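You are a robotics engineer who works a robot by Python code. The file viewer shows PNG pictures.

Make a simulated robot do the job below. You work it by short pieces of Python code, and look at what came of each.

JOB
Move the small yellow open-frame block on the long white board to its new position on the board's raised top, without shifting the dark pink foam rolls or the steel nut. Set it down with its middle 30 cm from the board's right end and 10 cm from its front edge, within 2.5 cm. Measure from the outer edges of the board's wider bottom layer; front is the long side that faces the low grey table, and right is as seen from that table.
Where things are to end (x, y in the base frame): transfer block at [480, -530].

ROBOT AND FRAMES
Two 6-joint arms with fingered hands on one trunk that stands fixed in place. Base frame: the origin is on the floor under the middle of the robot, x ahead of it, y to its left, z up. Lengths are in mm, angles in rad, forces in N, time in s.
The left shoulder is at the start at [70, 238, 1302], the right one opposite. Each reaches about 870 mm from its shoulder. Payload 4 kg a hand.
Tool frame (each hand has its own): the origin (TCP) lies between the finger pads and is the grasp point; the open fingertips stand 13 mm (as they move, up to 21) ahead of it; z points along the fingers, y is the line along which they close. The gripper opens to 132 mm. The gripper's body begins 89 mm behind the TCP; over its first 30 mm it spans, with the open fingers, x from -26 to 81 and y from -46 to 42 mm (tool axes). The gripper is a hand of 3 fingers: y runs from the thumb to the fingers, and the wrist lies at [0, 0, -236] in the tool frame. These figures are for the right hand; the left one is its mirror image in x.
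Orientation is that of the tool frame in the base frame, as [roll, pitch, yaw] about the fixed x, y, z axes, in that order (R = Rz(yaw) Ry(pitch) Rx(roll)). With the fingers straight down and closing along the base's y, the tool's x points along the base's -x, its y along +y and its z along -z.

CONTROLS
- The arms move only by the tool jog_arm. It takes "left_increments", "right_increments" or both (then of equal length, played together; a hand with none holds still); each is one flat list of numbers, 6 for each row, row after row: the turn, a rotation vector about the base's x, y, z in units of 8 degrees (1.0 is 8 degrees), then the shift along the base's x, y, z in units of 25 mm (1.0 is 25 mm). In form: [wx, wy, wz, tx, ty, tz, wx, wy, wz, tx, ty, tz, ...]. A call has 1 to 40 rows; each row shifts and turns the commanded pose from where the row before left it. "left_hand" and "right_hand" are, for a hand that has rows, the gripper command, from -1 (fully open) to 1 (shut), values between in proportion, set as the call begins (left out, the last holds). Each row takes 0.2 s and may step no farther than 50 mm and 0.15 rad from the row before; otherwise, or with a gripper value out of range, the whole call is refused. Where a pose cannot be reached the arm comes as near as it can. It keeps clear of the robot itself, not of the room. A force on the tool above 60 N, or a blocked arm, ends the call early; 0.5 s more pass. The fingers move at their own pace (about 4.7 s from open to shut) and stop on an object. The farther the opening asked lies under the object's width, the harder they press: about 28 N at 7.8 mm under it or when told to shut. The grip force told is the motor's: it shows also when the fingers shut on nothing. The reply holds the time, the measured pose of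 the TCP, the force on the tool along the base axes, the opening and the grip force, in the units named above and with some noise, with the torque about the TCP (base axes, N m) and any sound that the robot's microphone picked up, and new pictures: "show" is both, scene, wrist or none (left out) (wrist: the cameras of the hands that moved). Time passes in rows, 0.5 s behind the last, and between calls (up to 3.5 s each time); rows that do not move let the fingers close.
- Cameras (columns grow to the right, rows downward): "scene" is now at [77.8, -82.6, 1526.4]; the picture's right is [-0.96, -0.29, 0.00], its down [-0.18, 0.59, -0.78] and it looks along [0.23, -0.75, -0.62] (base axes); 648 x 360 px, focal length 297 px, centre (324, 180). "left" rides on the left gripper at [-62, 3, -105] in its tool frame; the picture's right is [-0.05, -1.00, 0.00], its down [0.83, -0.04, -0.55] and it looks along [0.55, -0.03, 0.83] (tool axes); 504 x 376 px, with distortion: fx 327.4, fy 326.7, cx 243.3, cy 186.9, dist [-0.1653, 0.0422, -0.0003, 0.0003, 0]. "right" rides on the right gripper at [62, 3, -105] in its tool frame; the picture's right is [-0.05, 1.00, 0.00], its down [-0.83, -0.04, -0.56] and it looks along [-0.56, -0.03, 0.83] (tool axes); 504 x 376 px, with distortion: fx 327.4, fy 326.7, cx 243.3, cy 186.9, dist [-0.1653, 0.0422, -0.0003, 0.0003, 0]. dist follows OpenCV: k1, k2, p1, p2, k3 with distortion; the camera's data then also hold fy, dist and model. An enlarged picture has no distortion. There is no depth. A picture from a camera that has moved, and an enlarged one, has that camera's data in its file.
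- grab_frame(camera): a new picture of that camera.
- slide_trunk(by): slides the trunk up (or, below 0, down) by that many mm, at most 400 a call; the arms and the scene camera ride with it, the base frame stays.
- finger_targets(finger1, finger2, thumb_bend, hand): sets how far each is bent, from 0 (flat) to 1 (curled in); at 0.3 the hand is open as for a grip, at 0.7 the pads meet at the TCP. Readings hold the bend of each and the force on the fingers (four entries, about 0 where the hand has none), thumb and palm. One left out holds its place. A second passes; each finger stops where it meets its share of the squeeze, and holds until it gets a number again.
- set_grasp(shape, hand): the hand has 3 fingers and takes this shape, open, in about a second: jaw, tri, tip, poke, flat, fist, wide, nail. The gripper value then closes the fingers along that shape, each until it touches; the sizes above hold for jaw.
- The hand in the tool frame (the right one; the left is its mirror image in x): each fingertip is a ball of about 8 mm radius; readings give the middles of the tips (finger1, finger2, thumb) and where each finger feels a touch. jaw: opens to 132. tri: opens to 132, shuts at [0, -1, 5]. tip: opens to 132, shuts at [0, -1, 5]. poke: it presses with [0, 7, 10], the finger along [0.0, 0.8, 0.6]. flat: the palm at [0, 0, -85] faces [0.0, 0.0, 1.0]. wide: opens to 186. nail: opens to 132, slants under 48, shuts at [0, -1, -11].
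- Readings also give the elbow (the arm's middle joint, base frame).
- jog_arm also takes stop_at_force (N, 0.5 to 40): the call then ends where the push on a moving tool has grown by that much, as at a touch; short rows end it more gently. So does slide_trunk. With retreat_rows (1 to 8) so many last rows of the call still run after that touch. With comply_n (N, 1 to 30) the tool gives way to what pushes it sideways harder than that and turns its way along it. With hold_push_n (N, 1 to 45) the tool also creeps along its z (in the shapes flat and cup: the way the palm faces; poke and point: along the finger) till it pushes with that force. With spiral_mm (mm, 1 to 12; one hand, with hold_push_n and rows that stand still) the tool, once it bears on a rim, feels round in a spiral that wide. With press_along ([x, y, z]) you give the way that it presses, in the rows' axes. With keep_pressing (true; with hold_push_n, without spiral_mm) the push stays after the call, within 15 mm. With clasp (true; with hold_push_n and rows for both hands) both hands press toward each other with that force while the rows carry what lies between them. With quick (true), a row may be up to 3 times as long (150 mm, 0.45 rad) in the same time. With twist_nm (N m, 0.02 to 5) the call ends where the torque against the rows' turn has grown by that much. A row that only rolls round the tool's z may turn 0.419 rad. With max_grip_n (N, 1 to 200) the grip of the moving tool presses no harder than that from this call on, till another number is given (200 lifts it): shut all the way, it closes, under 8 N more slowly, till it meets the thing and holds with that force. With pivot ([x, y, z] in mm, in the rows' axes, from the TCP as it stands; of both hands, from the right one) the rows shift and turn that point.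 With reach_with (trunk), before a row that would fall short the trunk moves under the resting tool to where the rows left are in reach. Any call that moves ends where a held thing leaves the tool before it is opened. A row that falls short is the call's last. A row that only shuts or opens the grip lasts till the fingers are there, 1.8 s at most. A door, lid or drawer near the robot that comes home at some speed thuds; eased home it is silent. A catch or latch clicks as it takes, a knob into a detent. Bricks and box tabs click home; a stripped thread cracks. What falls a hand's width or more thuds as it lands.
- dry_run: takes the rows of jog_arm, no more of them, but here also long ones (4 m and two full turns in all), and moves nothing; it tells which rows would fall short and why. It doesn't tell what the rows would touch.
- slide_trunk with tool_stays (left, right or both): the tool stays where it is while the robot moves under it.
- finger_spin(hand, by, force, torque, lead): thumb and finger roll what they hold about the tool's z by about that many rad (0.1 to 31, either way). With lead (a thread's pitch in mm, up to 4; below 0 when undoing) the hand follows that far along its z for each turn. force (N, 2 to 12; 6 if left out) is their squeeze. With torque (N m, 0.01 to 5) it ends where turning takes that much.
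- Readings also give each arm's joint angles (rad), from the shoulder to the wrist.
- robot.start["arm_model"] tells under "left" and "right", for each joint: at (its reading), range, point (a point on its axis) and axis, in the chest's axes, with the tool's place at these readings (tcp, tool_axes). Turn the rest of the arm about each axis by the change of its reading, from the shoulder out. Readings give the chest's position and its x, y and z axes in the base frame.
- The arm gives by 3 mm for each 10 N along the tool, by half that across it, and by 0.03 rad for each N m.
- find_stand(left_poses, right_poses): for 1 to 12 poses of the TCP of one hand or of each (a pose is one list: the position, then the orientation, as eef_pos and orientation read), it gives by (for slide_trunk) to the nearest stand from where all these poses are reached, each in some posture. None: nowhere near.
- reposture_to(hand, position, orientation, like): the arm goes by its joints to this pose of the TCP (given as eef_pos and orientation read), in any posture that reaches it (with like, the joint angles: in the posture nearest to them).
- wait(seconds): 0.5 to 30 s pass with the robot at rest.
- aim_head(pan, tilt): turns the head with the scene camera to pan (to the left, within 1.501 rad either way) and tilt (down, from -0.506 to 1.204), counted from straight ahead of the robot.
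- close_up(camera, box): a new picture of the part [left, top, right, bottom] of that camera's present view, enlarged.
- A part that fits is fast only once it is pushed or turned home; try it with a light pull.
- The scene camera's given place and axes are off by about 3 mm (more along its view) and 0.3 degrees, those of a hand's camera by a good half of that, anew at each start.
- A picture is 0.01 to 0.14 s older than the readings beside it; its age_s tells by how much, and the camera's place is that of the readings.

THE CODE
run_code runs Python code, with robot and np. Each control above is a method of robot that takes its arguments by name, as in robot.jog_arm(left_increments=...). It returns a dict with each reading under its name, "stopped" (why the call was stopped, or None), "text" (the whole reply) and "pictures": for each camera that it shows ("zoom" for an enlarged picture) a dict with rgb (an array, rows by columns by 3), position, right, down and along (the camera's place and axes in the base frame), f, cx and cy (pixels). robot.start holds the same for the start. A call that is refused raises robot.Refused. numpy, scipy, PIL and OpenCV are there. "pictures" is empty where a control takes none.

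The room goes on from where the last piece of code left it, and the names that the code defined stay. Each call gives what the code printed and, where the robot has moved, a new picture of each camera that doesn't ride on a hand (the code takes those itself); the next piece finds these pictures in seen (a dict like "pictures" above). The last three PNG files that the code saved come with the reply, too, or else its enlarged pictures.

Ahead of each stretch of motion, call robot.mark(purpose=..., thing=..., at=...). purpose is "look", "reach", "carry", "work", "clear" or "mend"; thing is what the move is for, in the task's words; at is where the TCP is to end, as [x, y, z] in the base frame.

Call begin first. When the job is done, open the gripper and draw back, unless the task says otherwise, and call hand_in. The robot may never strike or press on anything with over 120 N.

Request:
begin()

```text
The code runs in /workdir/runs/start0.
time: 0.0
left_eef_pos: [409.6, 361.2, 1110.7]
left_orientation: [3.141, -0.002, 3.141]
left_wrist_force: [-0.5, -0.8, 0.5]
left_wrist_torque: [0.05, -0.05, 0.01]
left_width: 131.8
left_gripper_force: 0.1
left_shape: jaw
left_bend: [0.3, 0.3, 0.3]
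left_finger forces: [0.0, 0.1, 0.0, 0.0, 0.0, 0.0]
left_fingertips: [[-12.3, 74.5, 4.7], [11.8, 73.9, 5.0], [-1.5, -75.4, 4.0]]
left_joint angles: [-0.265, 2.393, 0.0, 2.117, -0.953, 0.935, -1.115]
left_elbow: [161.2, 456.9, 1521.1]
right_eef_pos: [349.2, -375.1, 1181.0]
right_orientation: [-3.141, -0.001, -3.141]
right_wrist_force: [0.2, -0.2, -0.4]
right_wrist_torque: [-0.03, -0.01, 0.02]
right_width: 132.0
right_gripper_force: 0.0
right_shape: jaw
right_bend: [0.3, 0.3, 0.3]
right_finger forces: [0.0, 0.0, 0.0, 0.0, 0.0, 0.1]
right_fingertips: [[11.0, 74.0, 5.4], [-12.2, 74.3, 5.1], [-0.7, -74.4, 3.4]]
right_joint angles: [0.213, 1.958, 0.0, 2.243, -1.136, 1.504, 2.187]
right_elbow: [75.0, -533.2, 1426.1]
trunk travel left (down, up): [-748.0, 192.0]
chest position: [2.6, 0.0, 1301.3]
chest axes: [[1.0, 0.0, -0.0017], [0.0, 1.0, 0.0002], [0.0017, -0.0002, 1.0]]
head pan, tilt: [-1.274, 0.67]
at 0 s; pictures: scene
```

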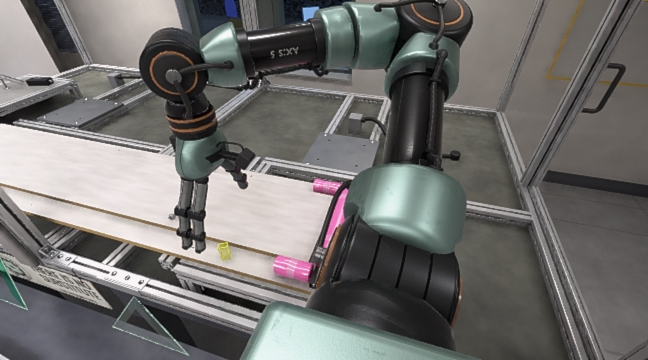

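```python
import json
from PIL import Image
s=robot.start
print(s.keys())
for k,v in s.items():
    if k not in('pictures','text'): print(k,v)
p=s['pictures']['scene']
print({k:v for k,v in p.items() if k!='rgb'})
Image.fromarray(p['rgb']).resize((1296,720),Image.LANCZOS).save('a.png')
r=robot.close_up(camera='scene',box=[150,160,366,300])
Image.fromarray(r['pictures']['zoom']['rgb']).save('b.png')
print({k:v for k,v in r['pictures']['zoom'].items() if k!='rgb'})
r=robot.grab_frame(camera='right')
print({k:v for k,v in r['pictures']['right'].items() if k!='rgb'})
Image.fromarray(r['pictures']['right']['rgb']).resize((1008,752),Image.LANCZOS).save('c.png')
```

```text
dict_keys(['stopped', 'text', 'time', 'left_eef_pos', 'left_orientation', 'left_wrist_force', 'left_wrist_torque', 'left_width', 'left_gripper_force', 'left_shape', 'left_bend', 'left_finger forces', 'left_fingertips', 'left_joint angles', 'left_elbow', 'right_eef_pos', 'right_orientation', 'right_wrist_force', 'right_wrist_torque', 'right_width', 'right_gripper_force', 'right_shape', 'right_bend', 'right_finger forces', 'right_fingertips', 'right_joint angles', 'right_elbow', 'trunk travel left (down, up)', 'chest position', 'chest axes', 'head pan, tilt', 'pictures', 'arm_model'])
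stopped None
time 0.0
left_eef_pos [409.6, 361.2, 1110.7]
left_orientation [3.141, -0.002, 3.141]
left_wrist_force [-0.5, -0.8, 0.5]
left_wrist_torque [0.05, -0.05, 0.01]
left_width 131.8
left_gripper_force 0.1
left_shape jaw
left_bend [0.3, 0.3, 0.3]
left_finger forces [0.0, 0.1, 0.0, 0.0, 0.0, 0.0]
left_fingertips [[-12.3, 74.5, 4.7], [11.8, 73.9, 5.0], [-1.5, -75.4, 4.0]]
left_joint angles [-0.265, 2.393, 0.0, 2.117, -0.953, 0.935, -1.115]
left_elbow [161.2, 456.9, 1521.1]
right_eef_pos [349.2, -375.1, 1181.0]
right_orientation [-3.141, -0.001, -3.141]
right_wrist_force [0.2, -0.2, -0.4]
right_wrist_torque [-0.03, -0.01, 0.02]
right_width 132.0
right_gripper_force 0.0
right_shape jaw
right_bend [0.3, 0.3, 0.3]
right_finger forces [0.0, 0.0, 0.0, 0.0, 0.0, 0.1]
right_fingertips [[11.0, 74.0, 5.4], [-12.2, 74.3, 5.1], [-0.7, -74.4, 3.4]]
right_joint angles [0.213, 1.958, 0.0, 2.243, -1.136, 1.504, 2.187]
right_elbow [75.0, -533.2, 1426.1]
trunk travel left (down, up) [-748.0, 192.0]
chest position [2.6, 0.0, 1301.3]
chest axes [[1.0, 0.0, -0.0017], [0.0, 1.0, 0.0002], [0.0017, -0.0002, 1.0]]
head pan, tilt [-1.274, 0.67]
arm_model {'left': {'at': [-0.26616, 2.39302, 0.0, 2.11761, -0.95312, 0.93637, -1.11579], 'range': [[-1.15192, 2.96706], [-0.40143, 2.56563], [0.0, 0.0], [0.03491, 2.51327], [-2.86234, 2.86234], [-2.00713, 2.00713], [-3.00197, 3.00197]], 'point': [[67.8, 168.1, 0.5], [67.8, 237.9, 0.5], [86.2, 303.4, 68.5], [158.1, 456.2, 219.3], [251.1, 437.8, 173.6], [406.6, 361.9, 46.9], [406.8, 361.8, -8.1]], 'axis': [[0.0, -1.0, 0.0002], [0.9652, -0.0001, -0.2614], [0.0, 0.0, 0.0], [-0.1779, 0.7325, -0.6571], [-0.7249, 0.3541, 0.5909], [0.4395, 0.8983, 0.0009], [-0.0024, 0.0002, 1.0]], 'slides': [False, False, False, False, False, False, False], 'tcp': [407.2, 361.8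, -189.5], 'tool_axes': [[-1.0, 0.0, -0.0024], [0.0, 1.0, -0.0002], [0.0024, -0.0002, -1.0]]}, 'right': {'at': [0.21223, 1.95878, 0.0, 2.24345, -1.13603, 1.50447, 2.18707], 'range': [[-1.15192, 2.96706], [-0.40143, 2.56563], [0.0, 0.0], [0.03491, 2.51327], [-2.86234, 2.86234], [-2.00713, 2.00713], [-3.00197, 3.00197]], 'point': [[67.8, -167.6, 0.6], [67.8, -237.4, 0.6], [60.1, -326.4, 36.2], [71.3, -534.1, 125.5], [169.8, -497.5, 131.7], [344.5, -373.8, 117.8], [344.6, -373.8, 62.8]], 'axis': [[0.0, -1.0, 0.0002], [-0.9772, 0.0, -0.2124], [0.0, 0.0, 0.0], [-0.1966, 0.3786, 0.9044], [0.8144, 0.5767, -0.0644], [-0.578, 0.816, -0.0015], [0.0023, -0.0002, -1.0]], 'slides': [False, False, False, False, False, False, False], 'tcp': [345.1, -373.8, -118.5], 'tool_axes': [[-1.0, -0.0001, -0.0023], [-0.0001, 1.0, -0.0002], [0.0023, -0.0002, -1.0]]}}
{'position': array([  77.8,  -82.6, 1526.4]), 'right': array([-0.9561, -0.2929,  0.0016]), 'down': array([-0.1831,  0.5936, -0.7837]), 'along': array([ 0.2286, -0.7496, -0.6212]), 'f': 296.8, 'cx': 324.0, 'cy': 180.0, 'age_s': 0.036}
{'position': array([  77.8,  -82.6, 1526.4]), 'right': array([-0.9561, -0.2929,  0.0016]), 'down': array([-0.1831,  0.5936, -0.7837]), 'along': array([ 0.2286, -0.7496, -0.6212]), 'f': 763.3, 'cx': 493.7, 'cy': 51.4, 'age_s': 0.036}
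{'position': array([ 287.8, -369.8, 1286.9]), 'right': array([5.040e-02, 9.988e-01, 9.000e-04]), 'down': array([ 0.8316, -0.0425,  0.5537]), 'along': array([ 0.5531, -0.0271, -0.8327]), 'f': 327.4, 'cx': 243.3, 'cy': 186.9, 'fy': 326.7, 'dist': array([-0.1653,  0.0422, -0.0003,  0.0003,  0.    ]), 'model': 'radial', 'age_s': 0.035}
at 0 s; pictures: a.png, b.png, c.png
```

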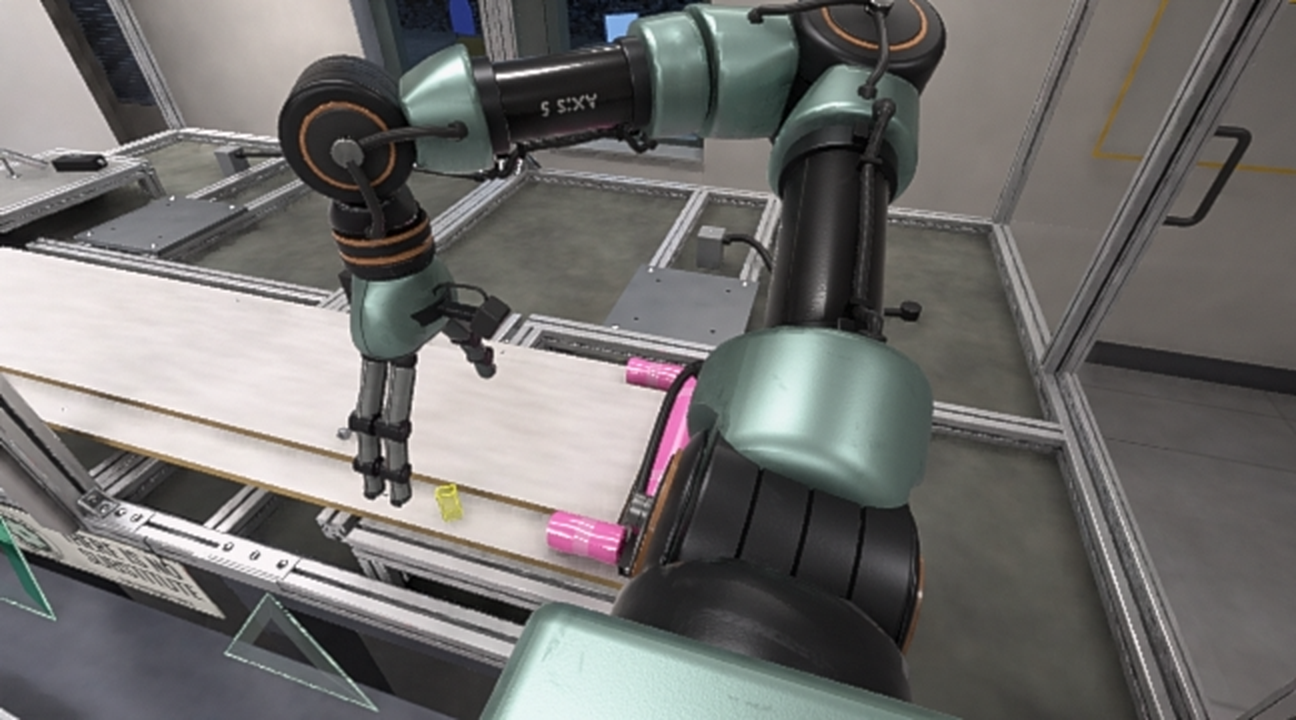

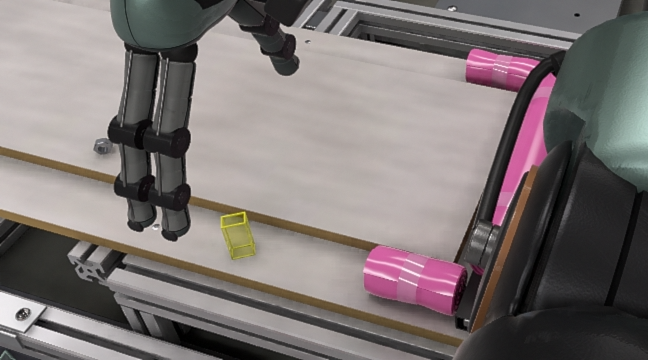

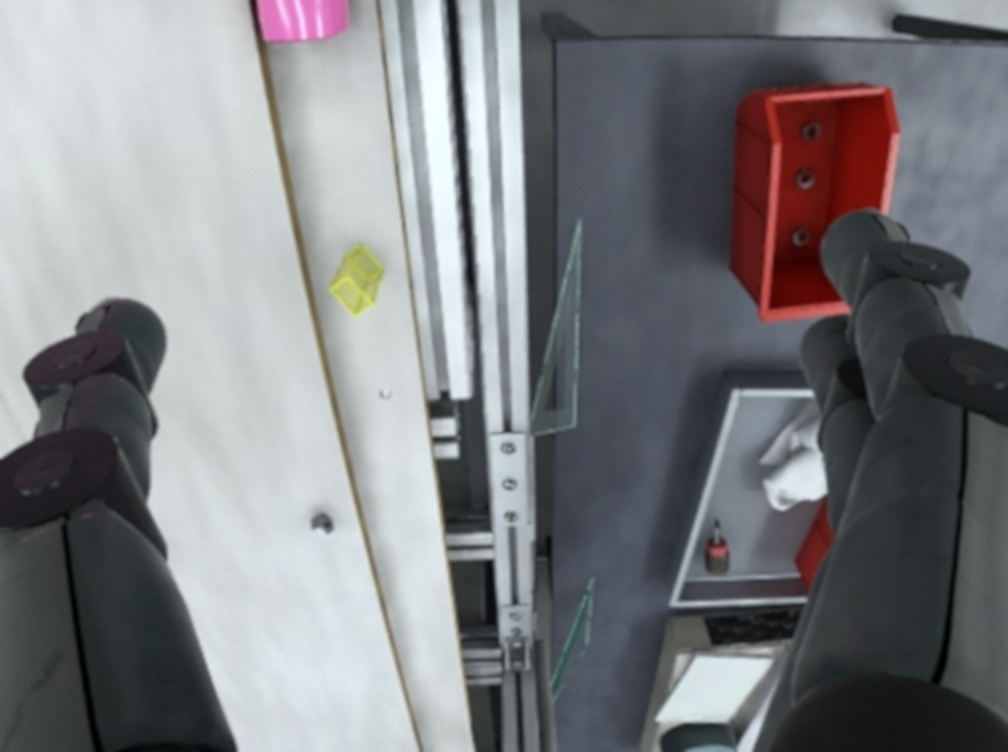

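```python
def cam(p): return {k:v for k,v in p.items() if k!='rgb'}
z1=robot.close_up(camera='scene',box=[196,236,250,266])['pictures']['zoom']
z2=robot.close_up(camera='right',box=[150,115,213,162])['pictures']['zoom']
print(cam(z1),cam(z2), z1['rgb'].shape,z2['rgb'].shape)
Image.fromarray(z1['rgb']).resize((1296,720),Image.LANCZOS).save('a.png')
Image.fromarray(z2['rgb']).resize((z2['rgb'].shape[1]*2,z2['rgb'].shape[0]*2),Image.LANCZOS).save('b.png')
l=robot.grab_frame(camera='left')['pictures']['left']
Image.fromarray(l['rgb']).resize((1008,752),Image.LANCZOS).save('c.png')
```

```text
{'position': array([  77.8,  -82.6, 1526.4]), 'right': array([-0.9561, -0.2929,  0.0016]), 'down': array([-0.1831,  0.5936, -0.7837]), 'along': array([ 0.2286, -0.7496, -0.6212]), 'f': 3562.0, 'cx': 1536.0, 'cy': -672.0, 'age_s': 0.036} {'position': array([ 287.8, -369.8, 1286.9]), 'right': array([5.040e-02, 9.988e-01, 9.000e-04]), 'down': array([ 0.8316, -0.0425,  0.5537]), 'along': array([ 0.5531, -0.0271, -0.8327]), 'f': 2537.8, 'cx': 739.6, 'cy': 570.4, 'age_s': 0.035} (360, 648, 3) (376, 504, 3)
at 0 s; pictures: a.png, b.png, c.png
```

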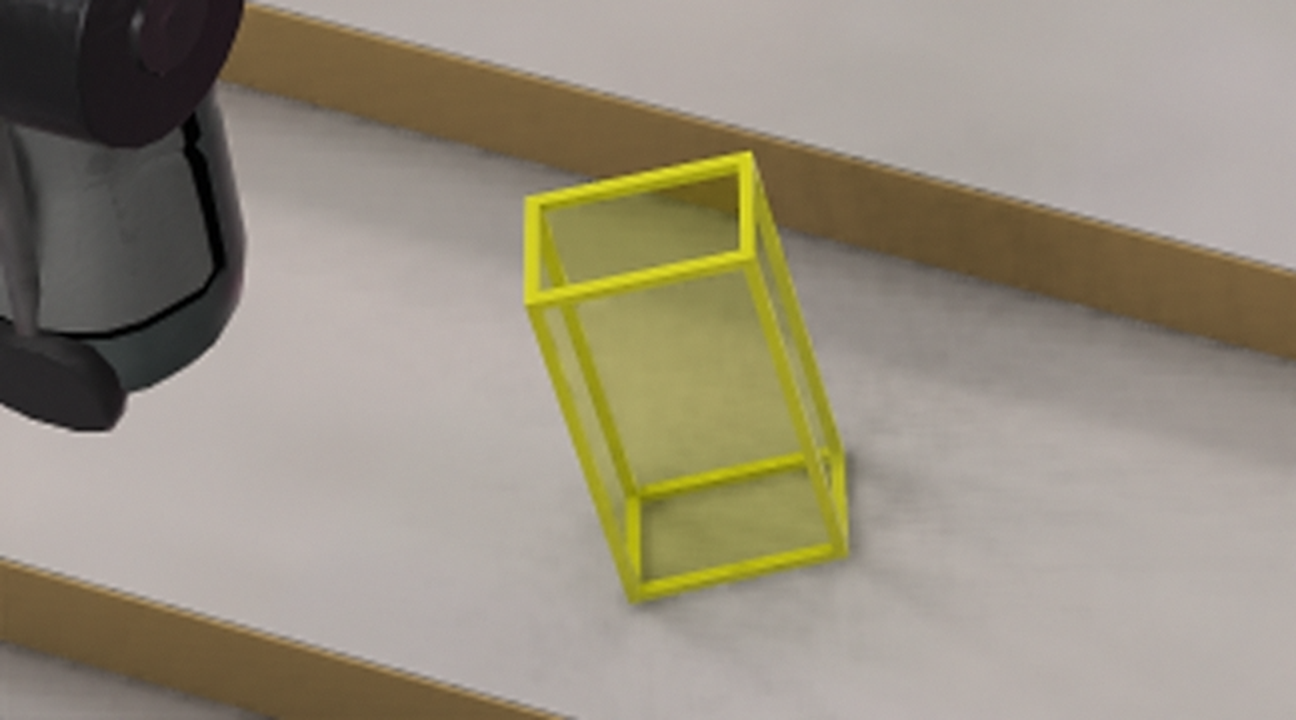

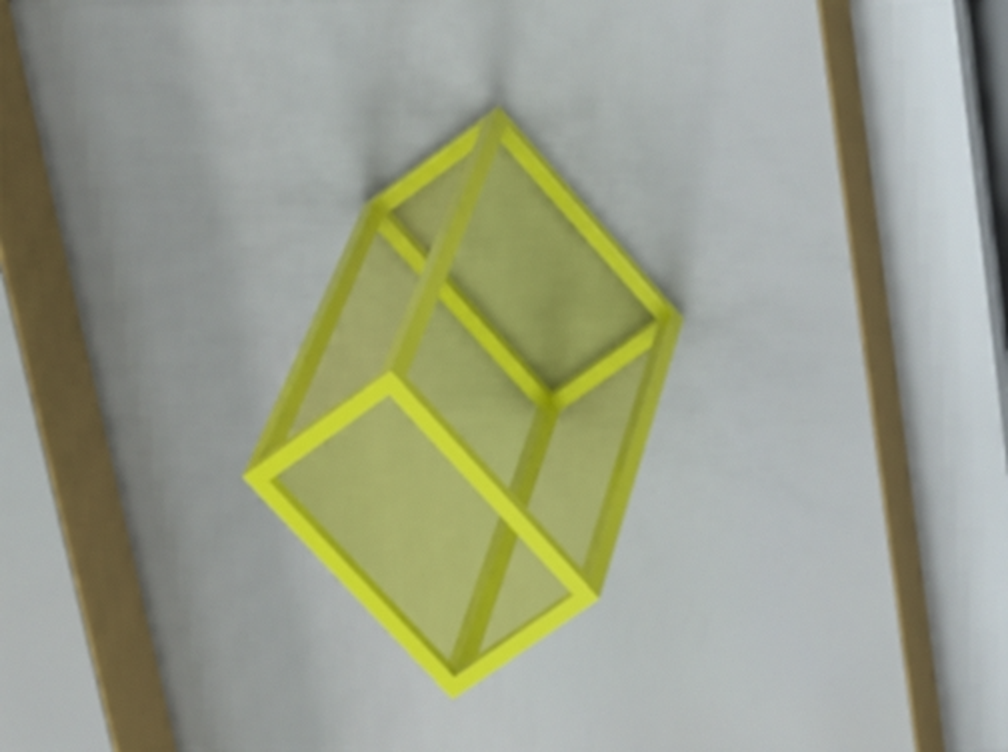

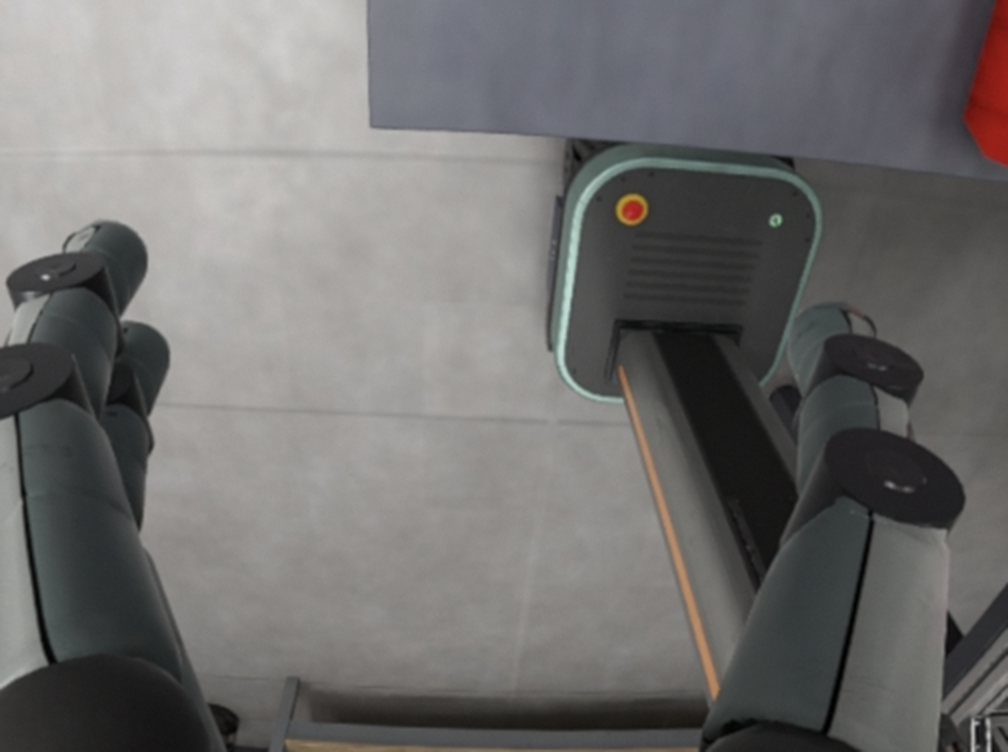

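```python
import cv2
def ray(c,u,v):
    if 'dist' in c and c.get('dist') is not None:
        K=np.array([[c['f'],0,c['cx']],[0,c['fy'],c['cy']],[0,0,1]])
        x,y=cv2.undistortPointsIter(np.array([[[u,v]]],float),K,np.array(c['dist']),None,None,(3,100,1e-9))[0,0]
    else:
        x=(u-c['cx'])/c['f'];y=(v-c['cy'])/c['f']
    d=np.array(c['along'])+x*np.array(c['right'])+y*np.array(c['down'])
    return np.array(c['position']),d/np.linalg.norm(d)
def tri(*rs):
    A=np.zeros((3,3));b=np.zeros(3)
    for o,d in rs:
        M=np.eye(3)-np.outer(d,d);A+=M;b+=M@o
    p=np.linalg.solve(A,b)
    return p,[round(float(np.linalg.norm(np.cross(p-o,d))),1) for o,d in rs]
def onz(c,u,v,z):
    o,d=ray(c,u,v);return o+d*(z-o[2])/d[2]
def proj(c,P):
    q=np.array(P,float)-c['position'];x=q@c['right']/(q@c['along']);y=q@c['down']/(q@c['along'])
    if 'dist' in c:
        k1,k2,p1,p2,k3=c['dist'];r2=x*x+y*y;s=1+k1*r2+k2*r2*r2
        x,y=x*s+2*p1*x*y+p2*(r2+2*x*x),y*s+p1*(r2+2*y*y)+2*p2*x*y
        return np.array([c['cx']+c['f']*x,c['cy']+c['fy']*y])
    return np.array([c['cx']+c['f']*x,c['cy']+c['f']*y])
np.set_printoptions(precision=1,suppress=True)
S=dict(A=(525,197),B=(752,151),C=(755,263),D=(526,307),Bb=(845,451),Cb=(848,556),Db=(632,604))
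R=dict(A=(454,698),B=(244,477),C=(391,371),D=(600,598),Bb=(366,205),Cb=(499,106),Db=(683,316))
P={}
for k in S:
    P[k],e=tri(ray(z1,S[k][0]/2,S[k][1]/2),ray(z2,R[k][0]/2,R[k][1]/2));print(k,P[k],e)
for a,b in['AB','DC','AD','BC']:
    d=P[b]-P[a];print(a,b,np.linalg.norm(d),np.degrees(np.arctan2(d[1],d[0])))
sc0=robot.start['pictures']['scene']
rc0=robot.grab_frame(camera='right')['pictures']['right']
for z in (930,945,960): print(proj(sc0,[480,-530,z]),proj(rc0,[480,-530,z]))
z3=robot.close_up(camera='scene',box=[0,110,270,260])['pictures']['zoom']
Image.fromarray(z3['rgb']).resize((1296,720),Image.LANCZOS).save('a.png')
z4=robot.close_up(camera='scene',box=[0,210,270,360])['pictures']['zoom']
Image.fromarray(z4['rgb']).resize((1296,720),Image.LANCZOS).save('b.png')
z5=robot.close_up(camera='right',box=[60,170,336,376])['pictures']['zoom']
Image.fromarray(z5['rgb']).resize((1008,752),Image.LANCZOS).save('c.png')
```

```text
A [ 462.3 -454.6  956.3] [1.8, 1.8]
B [ 444.4 -467.4  954.8] [1.8, 1.8]
C [ 437.3 -455.8  953.3] [1.8, 1.8]
D [ 454.8 -442.8  955.8] [1.9, 1.9]
Bb [ 444.7 -467.7  905.2] [1.8, 1.8]
Cb [ 436.8 -455.6  905.8] [1.7, 1.7]
Db [ 454.8 -443.2  906.7] [1.9, 1.9]
A B 22.028562087209373 -144.61776793257783
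D C 21.903578370729978 -143.4965359280863
A D 13.99859646517306 122.34436629848572
B C 13.659974440278965 121.32931207419767
[229.3 227.7] [125.1 162.6]
[228.2 223.8] [121.5 168.6]
[227.1 219.9] [117.7 174.9]
at 0 s; pictures: a.png, b.png, c.png
```

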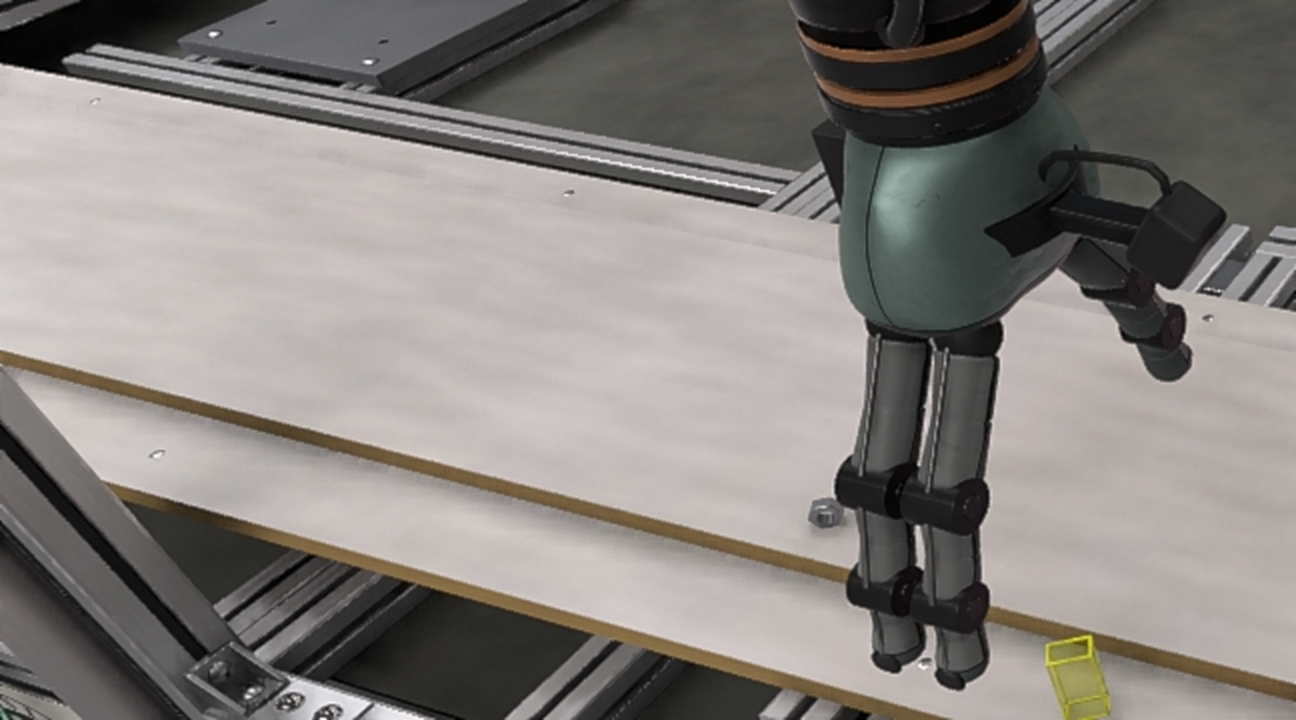

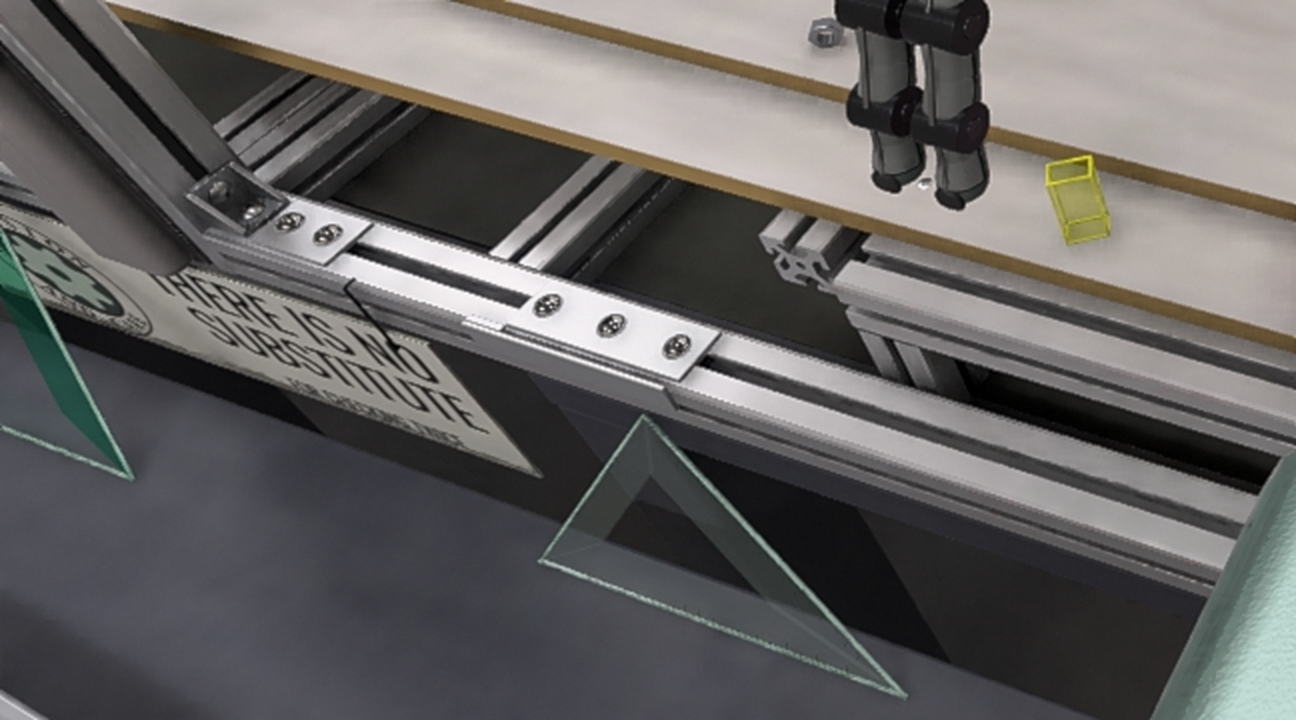

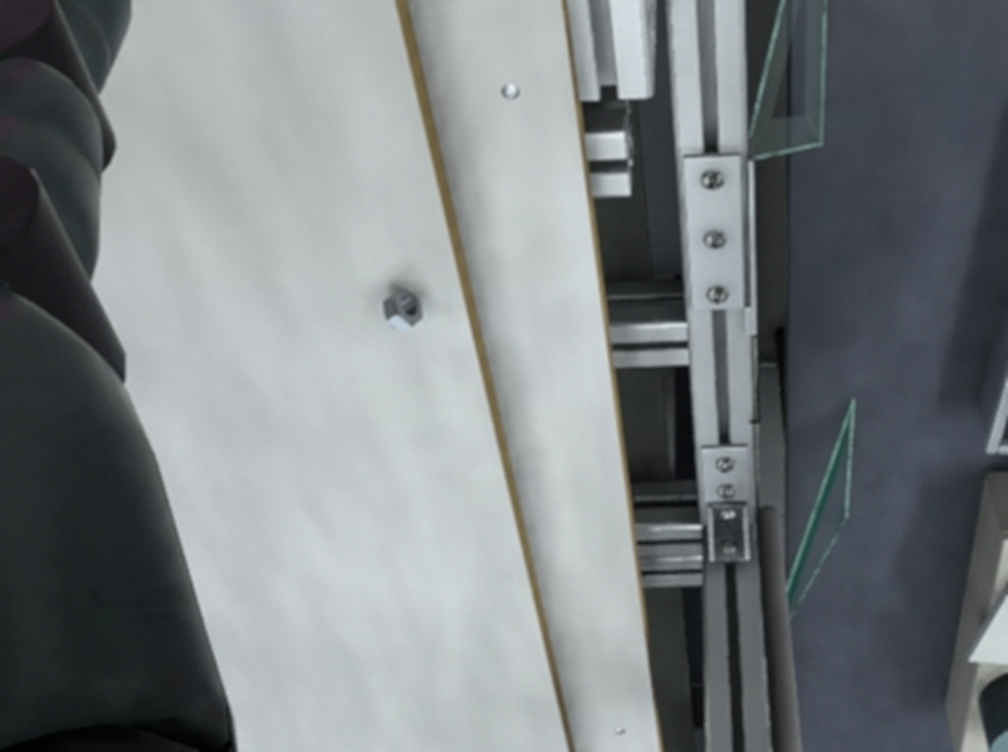

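```python
def plane(c,p1,p2):
    o,d1=ray(c,*p1);_,d2=ray(c,*p2);n=np.cross(d1,d2);n/=np.linalg.norm(n);return n,n@o
def line2(pl1,pl2,xs):
    out=[]
    for x in xs:
        A=np.array([pl1[0],pl2[0],[1,0,0]]);out.append(np.linalg.solve(A,[pl1[1],pl2[1],x]))
    return np.array(out)
h=lambda u,v:(u/2,v/2)
print('upper top',line2(plane(z1,h(246,3),h(1296,270)),plane(z2,h(0,245),h(113,752)),[420,480]))
print('upper foot',line2(plane(z1,h(222,80),h(1296,360)),plane(z2,h(15,0),h(177,752)),[420,480]))
print('lower top',line2(plane(z1,h(0,558),h(575,720)),plane(z2,h(817,0),h(915,752)),[420,480]))
print('lower foot',line2(plane(z1,h(0,641),h(275,720)),plane(z2,h(850,0),h(945,752)),[420,480]))
print('nut',tri(ray(z3,*h(825,513)),ray(z5,*h(402,308))))
print('screw',tri(ray(z3,*h(925,664)),ray(z5,*h(510,91))))
print('screw2',tri(ray(z3,*h(156,455)),ray(z5,*h(620,732))))
print('rail',tri(ray(z4,*h(677,346)),ray(z5,*h(712,180))))
print('post',tri(ray(z4,*h(289,222)),ray(z5,*h(726,491))))
z6=robot.close_up(camera='scene',box=[250,230,376,300])['pictures']['zoom']
Image.fromarray(z6['rgb']).resize((1296,720),Image.LANCZOS).save('a.png')
z7=robot.close_up(camera='right',box=[60,0,260,150])['pictures']['zoom']
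Image.fromarray(z7['rgb']).resize((1008,752),Image.LANCZOS).save('b.png')
```

```text
upper top [[ 420.  -490.6  924.6]
 [ 480.  -491.6  922.7]]
upper foot [[ 420.  -490.4  909.2]
 [ 480.  -491.   907.8]]
lower top [[ 420.  -428.2  908.9]
 [ 480.  -428.1  908.8]]
lower foot [[ 420.  -428.1  892.6]
 [ 480.  -427.9  892.8]]
nut (array([ 651.1, -515.2,  936.2]), [1.8, 1.8])
screw (array([ 549.5, -455.1,  908.9]), [2.2, 2.2])
screw2 (array([1100.8, -449.6,  917.9]), [2.5, 2.5])
rail (array([ 672.6, -369.3,  827.3]), [2.3, 2.3])
post (array([ 950.8, -368. ,  831.7]), [2.2, 2.2])
at 0 s; pictures: a.png, b.png
```

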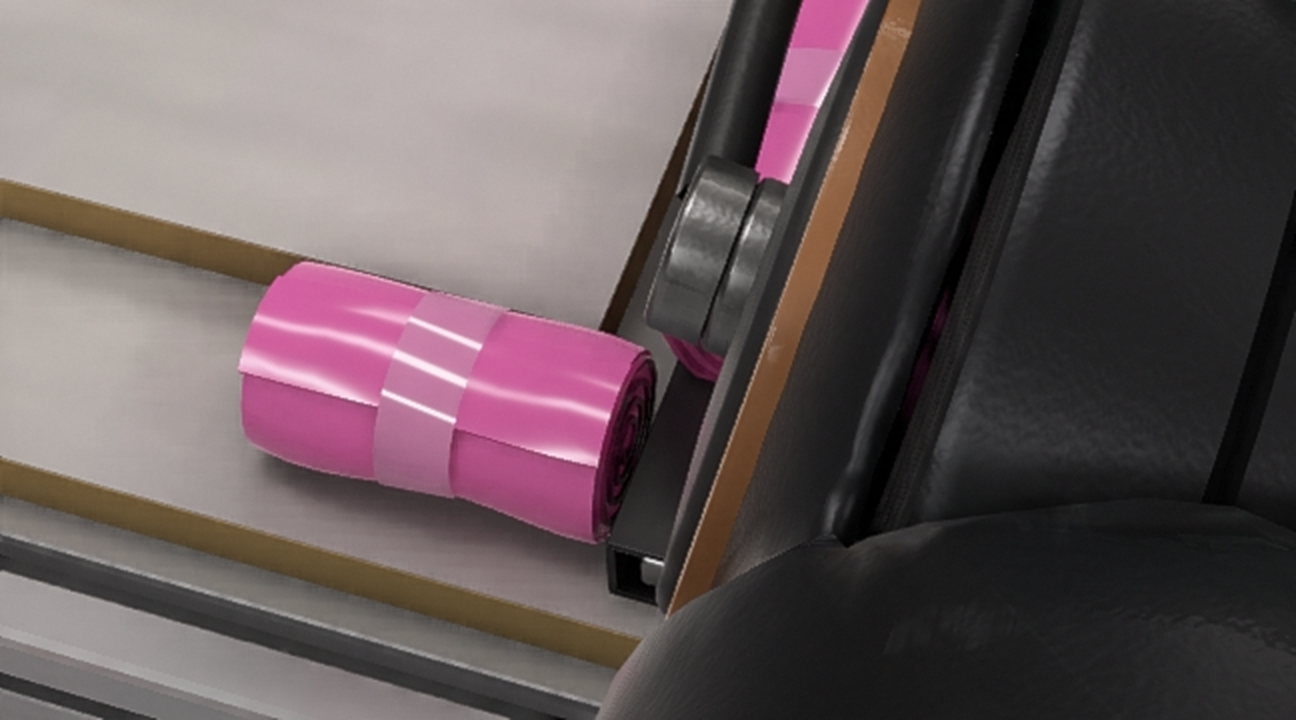

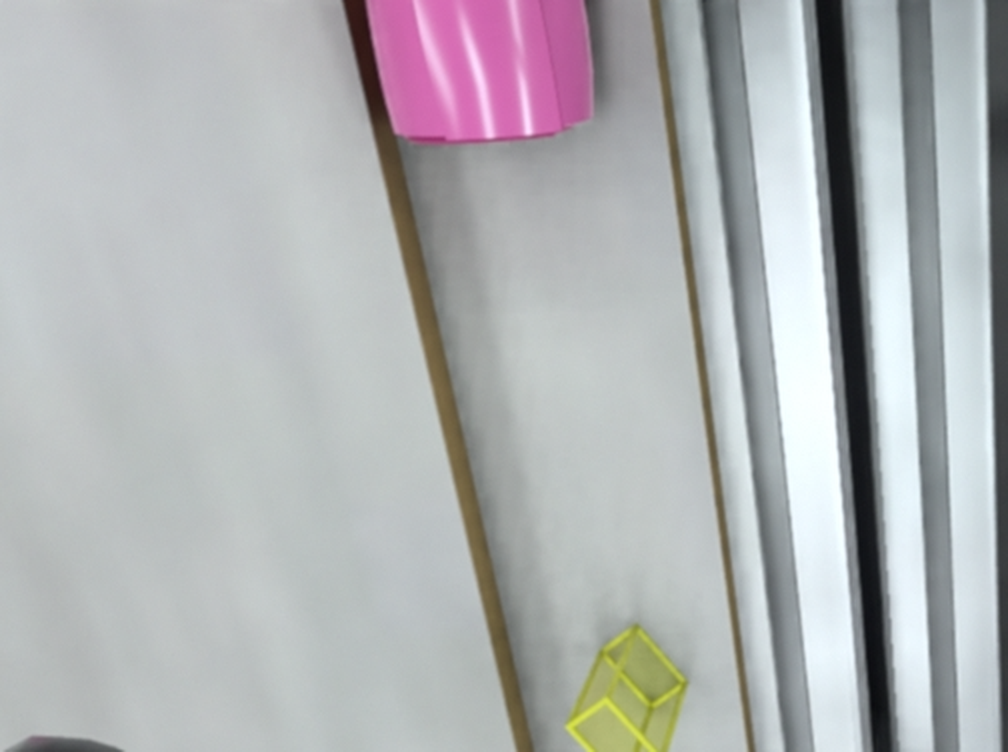

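```python
from scipy.spatial.transform import Rotation as Rot
print('raised right end',onz(z6,*h(602,328),923),onz(z6,*h(712,62),923))
print('lower front far right visible',onz(z6,*h(640,638),907))
def rows(dp,rv,n,via=None,tail=0):
    t=np.linspace(0,1,n+1);s=t*t*(3-2*t)
    dp=np.array(dp,float)
    if via is None: pos=s[:,None]*dp
    else:
        v=[np.zeros(3)]+[np.array(a,float) for a in via]+[dp];m=len(v)-1
        from math import comb
        pos=sum(comb(m,i)*((1-s)**(m-i)*s**i)[:,None]*v[i] for i in range(m+1))
    out=np.hstack([np.diff(s)[:,None]*np.degrees(np.array(rv,float))/8,np.diff(pos,axis=0)/25])
    out=np.vstack([out,np.zeros((tail,6))])
    return [float(x) for x in out.ravel()]
def Rt(yawdeg): return Rot.from_euler('z',yawdeg,degrees=True)*Rot.from_matrix(np.diag([-1.,1,-1]))
def to(st,p,yaw):
    Rc=Rot.from_euler('xyz',st['right_orientation'])
    return np.array(p,float)-np.array(st['right_eef_pos']),(Rt(yaw)*Rc.inv()).as_rotvec()
def rep(r):
    for k in r:
        if k.startswith('right_') or k in('stopped','time','chest position') or 'sound' in k: print(k,r[k])
st=robot.start
dp,rv=to(st,[450,-455,1005],35)
inc=rows(dp,rv,16,via=[[dp[0],dp[1],dp[2]*0.45]])
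print(robot.dry_run(right_increments=inc+[0,0,0,0,0,-2.5, 0,0,0,0,0,2, 0,0,0,1.2,-3,0, 0,0,0,0,0,-1.4])['text'])
```

```text
raised right end [ 242.  -493.7  923. ] [ 242.1 -579.1  923. ]
lower front far right visible [ 211.2 -429.8  907. ]
every row is in reach
right fingertips at the last pose, as now bent (base frame): [[426.0, -475.0, 954.0], [446.0, -462.0, 954.0], [522.0, -590.0, 955.0]]
at 0 s; pictures: scene
```

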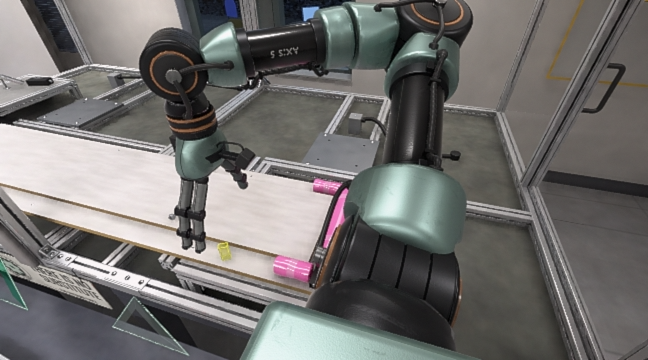

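```python
robot.mark(purpose='reach',thing='small yellow open-frame block',at=[450,-455,942])
st=robot.jog_arm(right_increments=inc,right_hand=0.36,show='both')
rep(st)
w=st['pictures']['right'];s1=st['pictures']['scene']
Image.fromarray(w['rgb']).resize((1008,752),Image.LANCZOS).save('a.png')
u,v=proj(w,[450,-455,932]);print(u,v)
z8=robot.close_up(camera='right',box=[int(u-80),max(0,int(v-60)),int(u+80),max(0,int(v-60))+120])['pictures']['zoom']
Image.fromarray(z8['rgb']).resize((1008,752),Image.LANCZOS).save('b.png')
u,v=proj(s1,[450,-455,955])
z9=robot.close_up(camera='scene',box=[int(u-54),int(v-30),int(u+54),int(v+30)])['pictures']['zoom']
Image.fromarray(z9['rgb']).resize((1296,720),Image.LANCZOS).save('c.png')
for k in P: print(k,proj(z8,P[k])*2,proj(z9,P[k])*2)
```

```text
stopped None
time 4.4
right_eef_pos [447.0, -454.3, 1007.3]
right_orientation [3.14, 0.004, -2.537]
right_wrist_force [-0.2, -0.2, 0.7]
right_wrist_torque [0.01, -0.02, -0.01]
right_width 41.3
right_gripper_force 0.0
right_shape jaw
right_bend [0.57, 0.57, 0.57]
right_finger forces [0.0, 0.1, 0.0, 0.1, 0.1, 0.1]
right_fingertips [[11.9, 28.8, 5.8], [-12.1, 29.3, 6.2], [-0.4, -30.2, 3.3]]
right_joint angles [-0.593, 2.211, 0.0, 1.822, -1.094, 0.838, 1.234]
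right_elbow [201.5, -495.5, 1446.1]
chest position [3.0, -0.2, 1301.3]
241.86410129269677 102.23243524542002
A [439.1 605.4] [602.1 348.7]
B [416.2 353.3] [715.5 326.5]
C [581.4 348.4] [716.9 382.7]
D [598.5 601.3] [602.1 403.8]
Bb [432.5 196.5] [762.3 477.3]
Cb [573.4 194.6] [764.4 530. ]
Db [579.6 404.1] [655.5 553.2]
at 4 s; pictures: scene, a.png, b.png, c.png
```

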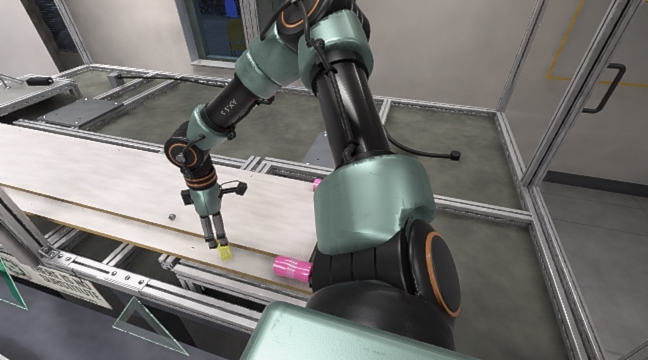

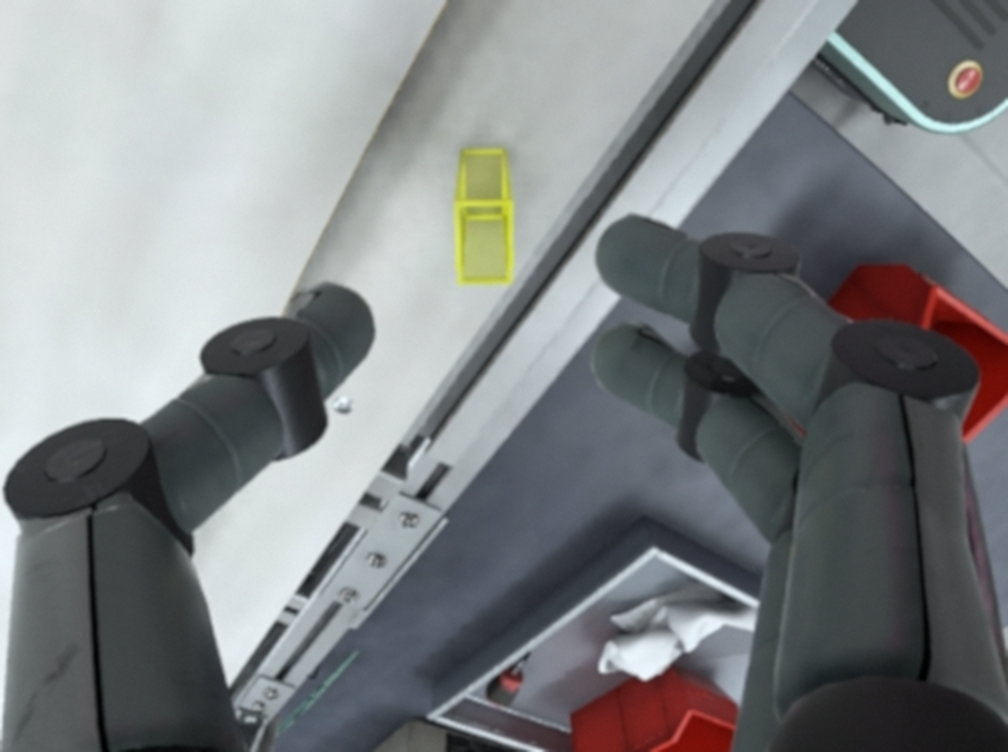

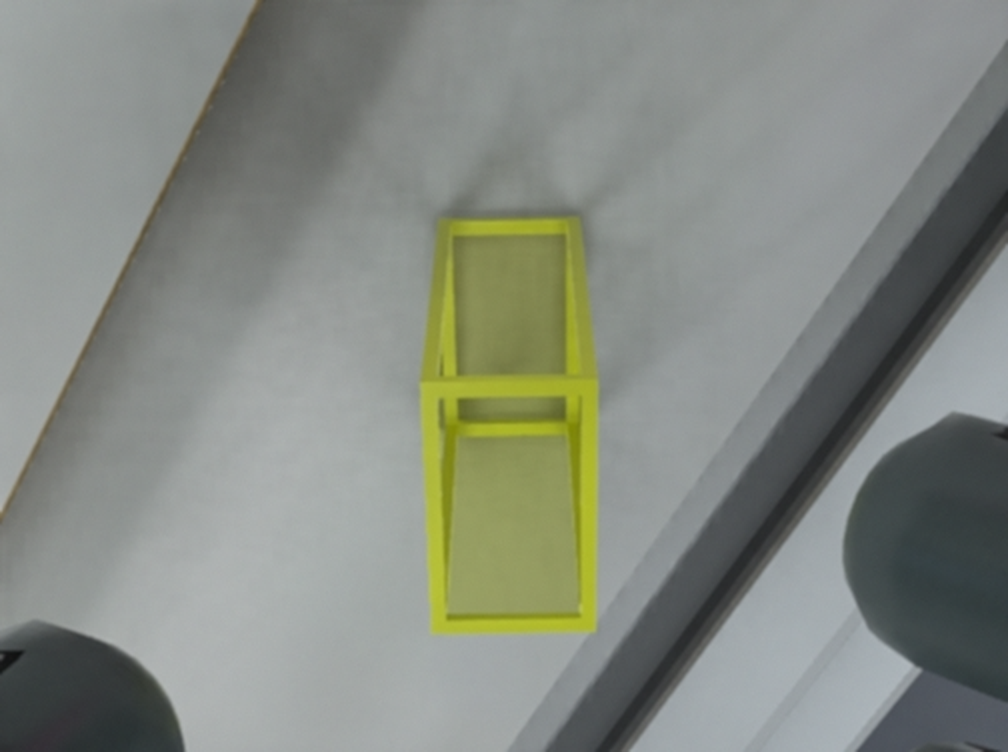

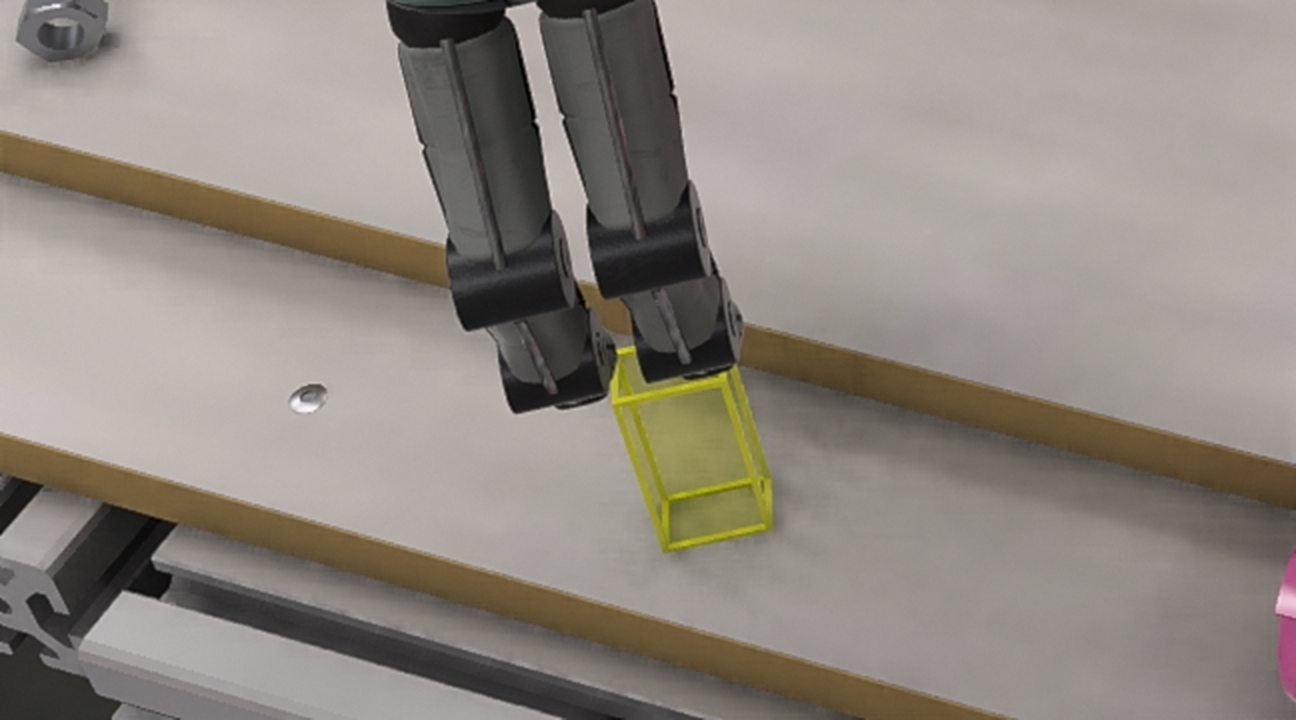

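```python
N=dict(A=(432,634),B=(420,381),C=(598,377),D=(596,631),Bb=(439,219),Cb=(581,216))
for k in N:
    a=ray(z8,*h(*N[k]));b=ray(z2,*h(*R[k]));c=ray(z1,*h(*S[k]))
    print(k,tri(a,b),tri(a,c),tri(a,b,c))
from scipy.optimize import least_squares
def corners(q):
    x,y,z0,H,L,W,th=q
    e=np.array([np.cos(th),np.sin(th),0]);f=np.array([-np.sin(th),np.cos(th),0]);c=np.array([x,y,z0]);o={}
    for k,(a,b) in dict(A=(1,-1),B=(-1,-1),C=(-1,1),D=(1,1)).items():
        o[k+'b']=c+a*L/2*e+b*W/2*f;o[k]=o[k+'b']+[0,0,H]
    return o
def fit(obs):
    def res(q):
        C=corners(q);r=[]
        for c,D in obs:
            for k in D:
                o,d=ray(c,*h(*D[k]));r+=list(np.cross(C[k]-o,d))
        return r
    s=least_squares(res,[450,-455,906,49,22,14,0.6]);print(s.x[:6],np.degrees(s.x[6]),np.sqrt(np.mean(s.fun**2)));return s.x
fit([(z8,N),(z2,R)]);fit([(z8,N),(z1,S)]);fit([(z8,N),(z2,R),(z1,S)])
print(cam(z8)['position'],cam(w)['position'])
g=robot.grab_frame(camera='right');print(g['text'])
```

```text
A (array([ 464.3, -454. ,  957.1]), [0.4, 0.4]) (array([ 462.5, -454.6,  956.7]), [2.2, 2.2]) (array([ 463. , -454.4,  956.8]), [1.7, 1.0, 2.7])
B (array([ 445.5, -466.3,  956.8]), [0.1, 0.1]) (array([ 444. , -466.8,  955.7]), [2.0, 2.0]) (array([ 444.5, -466.7,  955.9]), [1.4, 1.1, 2.5])
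C (array([ 437.5, -454.2,  957.3]), [0.1, 0.1]) (array([ 436.2, -454.5,  955.3]), [1.9, 1.9]) (array([ 436.8, -454.5,  955.6]), [1.4, 1.2, 2.5])
D (array([ 456.4, -442. ,  957.4]), [0.3, 0.3]) (array([ 454.7, -442.5,  956.6]), [2.2, 2.2]) (array([ 455.2, -442.4,  956.7]), [1.7, 1.0, 2.7])
Bb (array([ 445.5, -466.3,  908. ]), [0.1, 0.1]) (array([ 444.2, -467. ,  906.4]), [2.0, 2.0]) (array([ 444.7, -466.9,  906.6]), [1.4, 1.2, 2.5])
Cb (array([ 437.4, -454.3,  908.7]), [0.2, 0.2]) (array([ 436.2, -454.8,  907.1]), [1.8, 1.8]) (array([ 436.7, -454.7,  907.3]), [1.3, 1.1, 2.4])
[ 450.8 -454.2  908.3   49.    22.4   14.3] 32.970697589604995 0.15299303163251532
[ 449.2 -454.7  906.7   49.6   21.9   14.5] 33.27296691564119 1.1759969906295624
[ 449.8 -454.6  907.1   49.2   22.1   14.3] 33.061796175987446 1.0754612051525063
[ 395.7 -487.7 1111.9] [ 395.7 -487.7 1111.9]
taken
at 4 s; pictures: none, as the robot has not moved
```

```python
zz=robot.close_up(camera='right',box=[120,60,388,260])['pictures']['zoom']
im=np.array(Image.fromarray(zz['rgb']).resize((1008,752),Image.LANCZOS))
Rc=Rot.from_euler('xyz',st['right_orientation'])
for t in [[12,29,6],[-12,29,6],[0,-30,3.8]]:
    Pw=np.array(st['right_eef_pos'])+Rc.apply(t)
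    d=Pw-zz['position'];d/=np.linalg.norm(d);a=np.cross(d,[0,0,1]);a/=np.linalg.norm(a);b=np.cross(d,a)
    pts=np.array([proj(zz,Pw+8*(np.cos(q)*a+np.sin(q)*b))*2 for q in np.linspace(0,6.283,60)]).astype(np.int32)
    cv2.polylines(im,[pts],True,(255,0,0),1)
Image.fromarray(im).save('a.png')
```

```text
at 4 s; pictures: a.png
```

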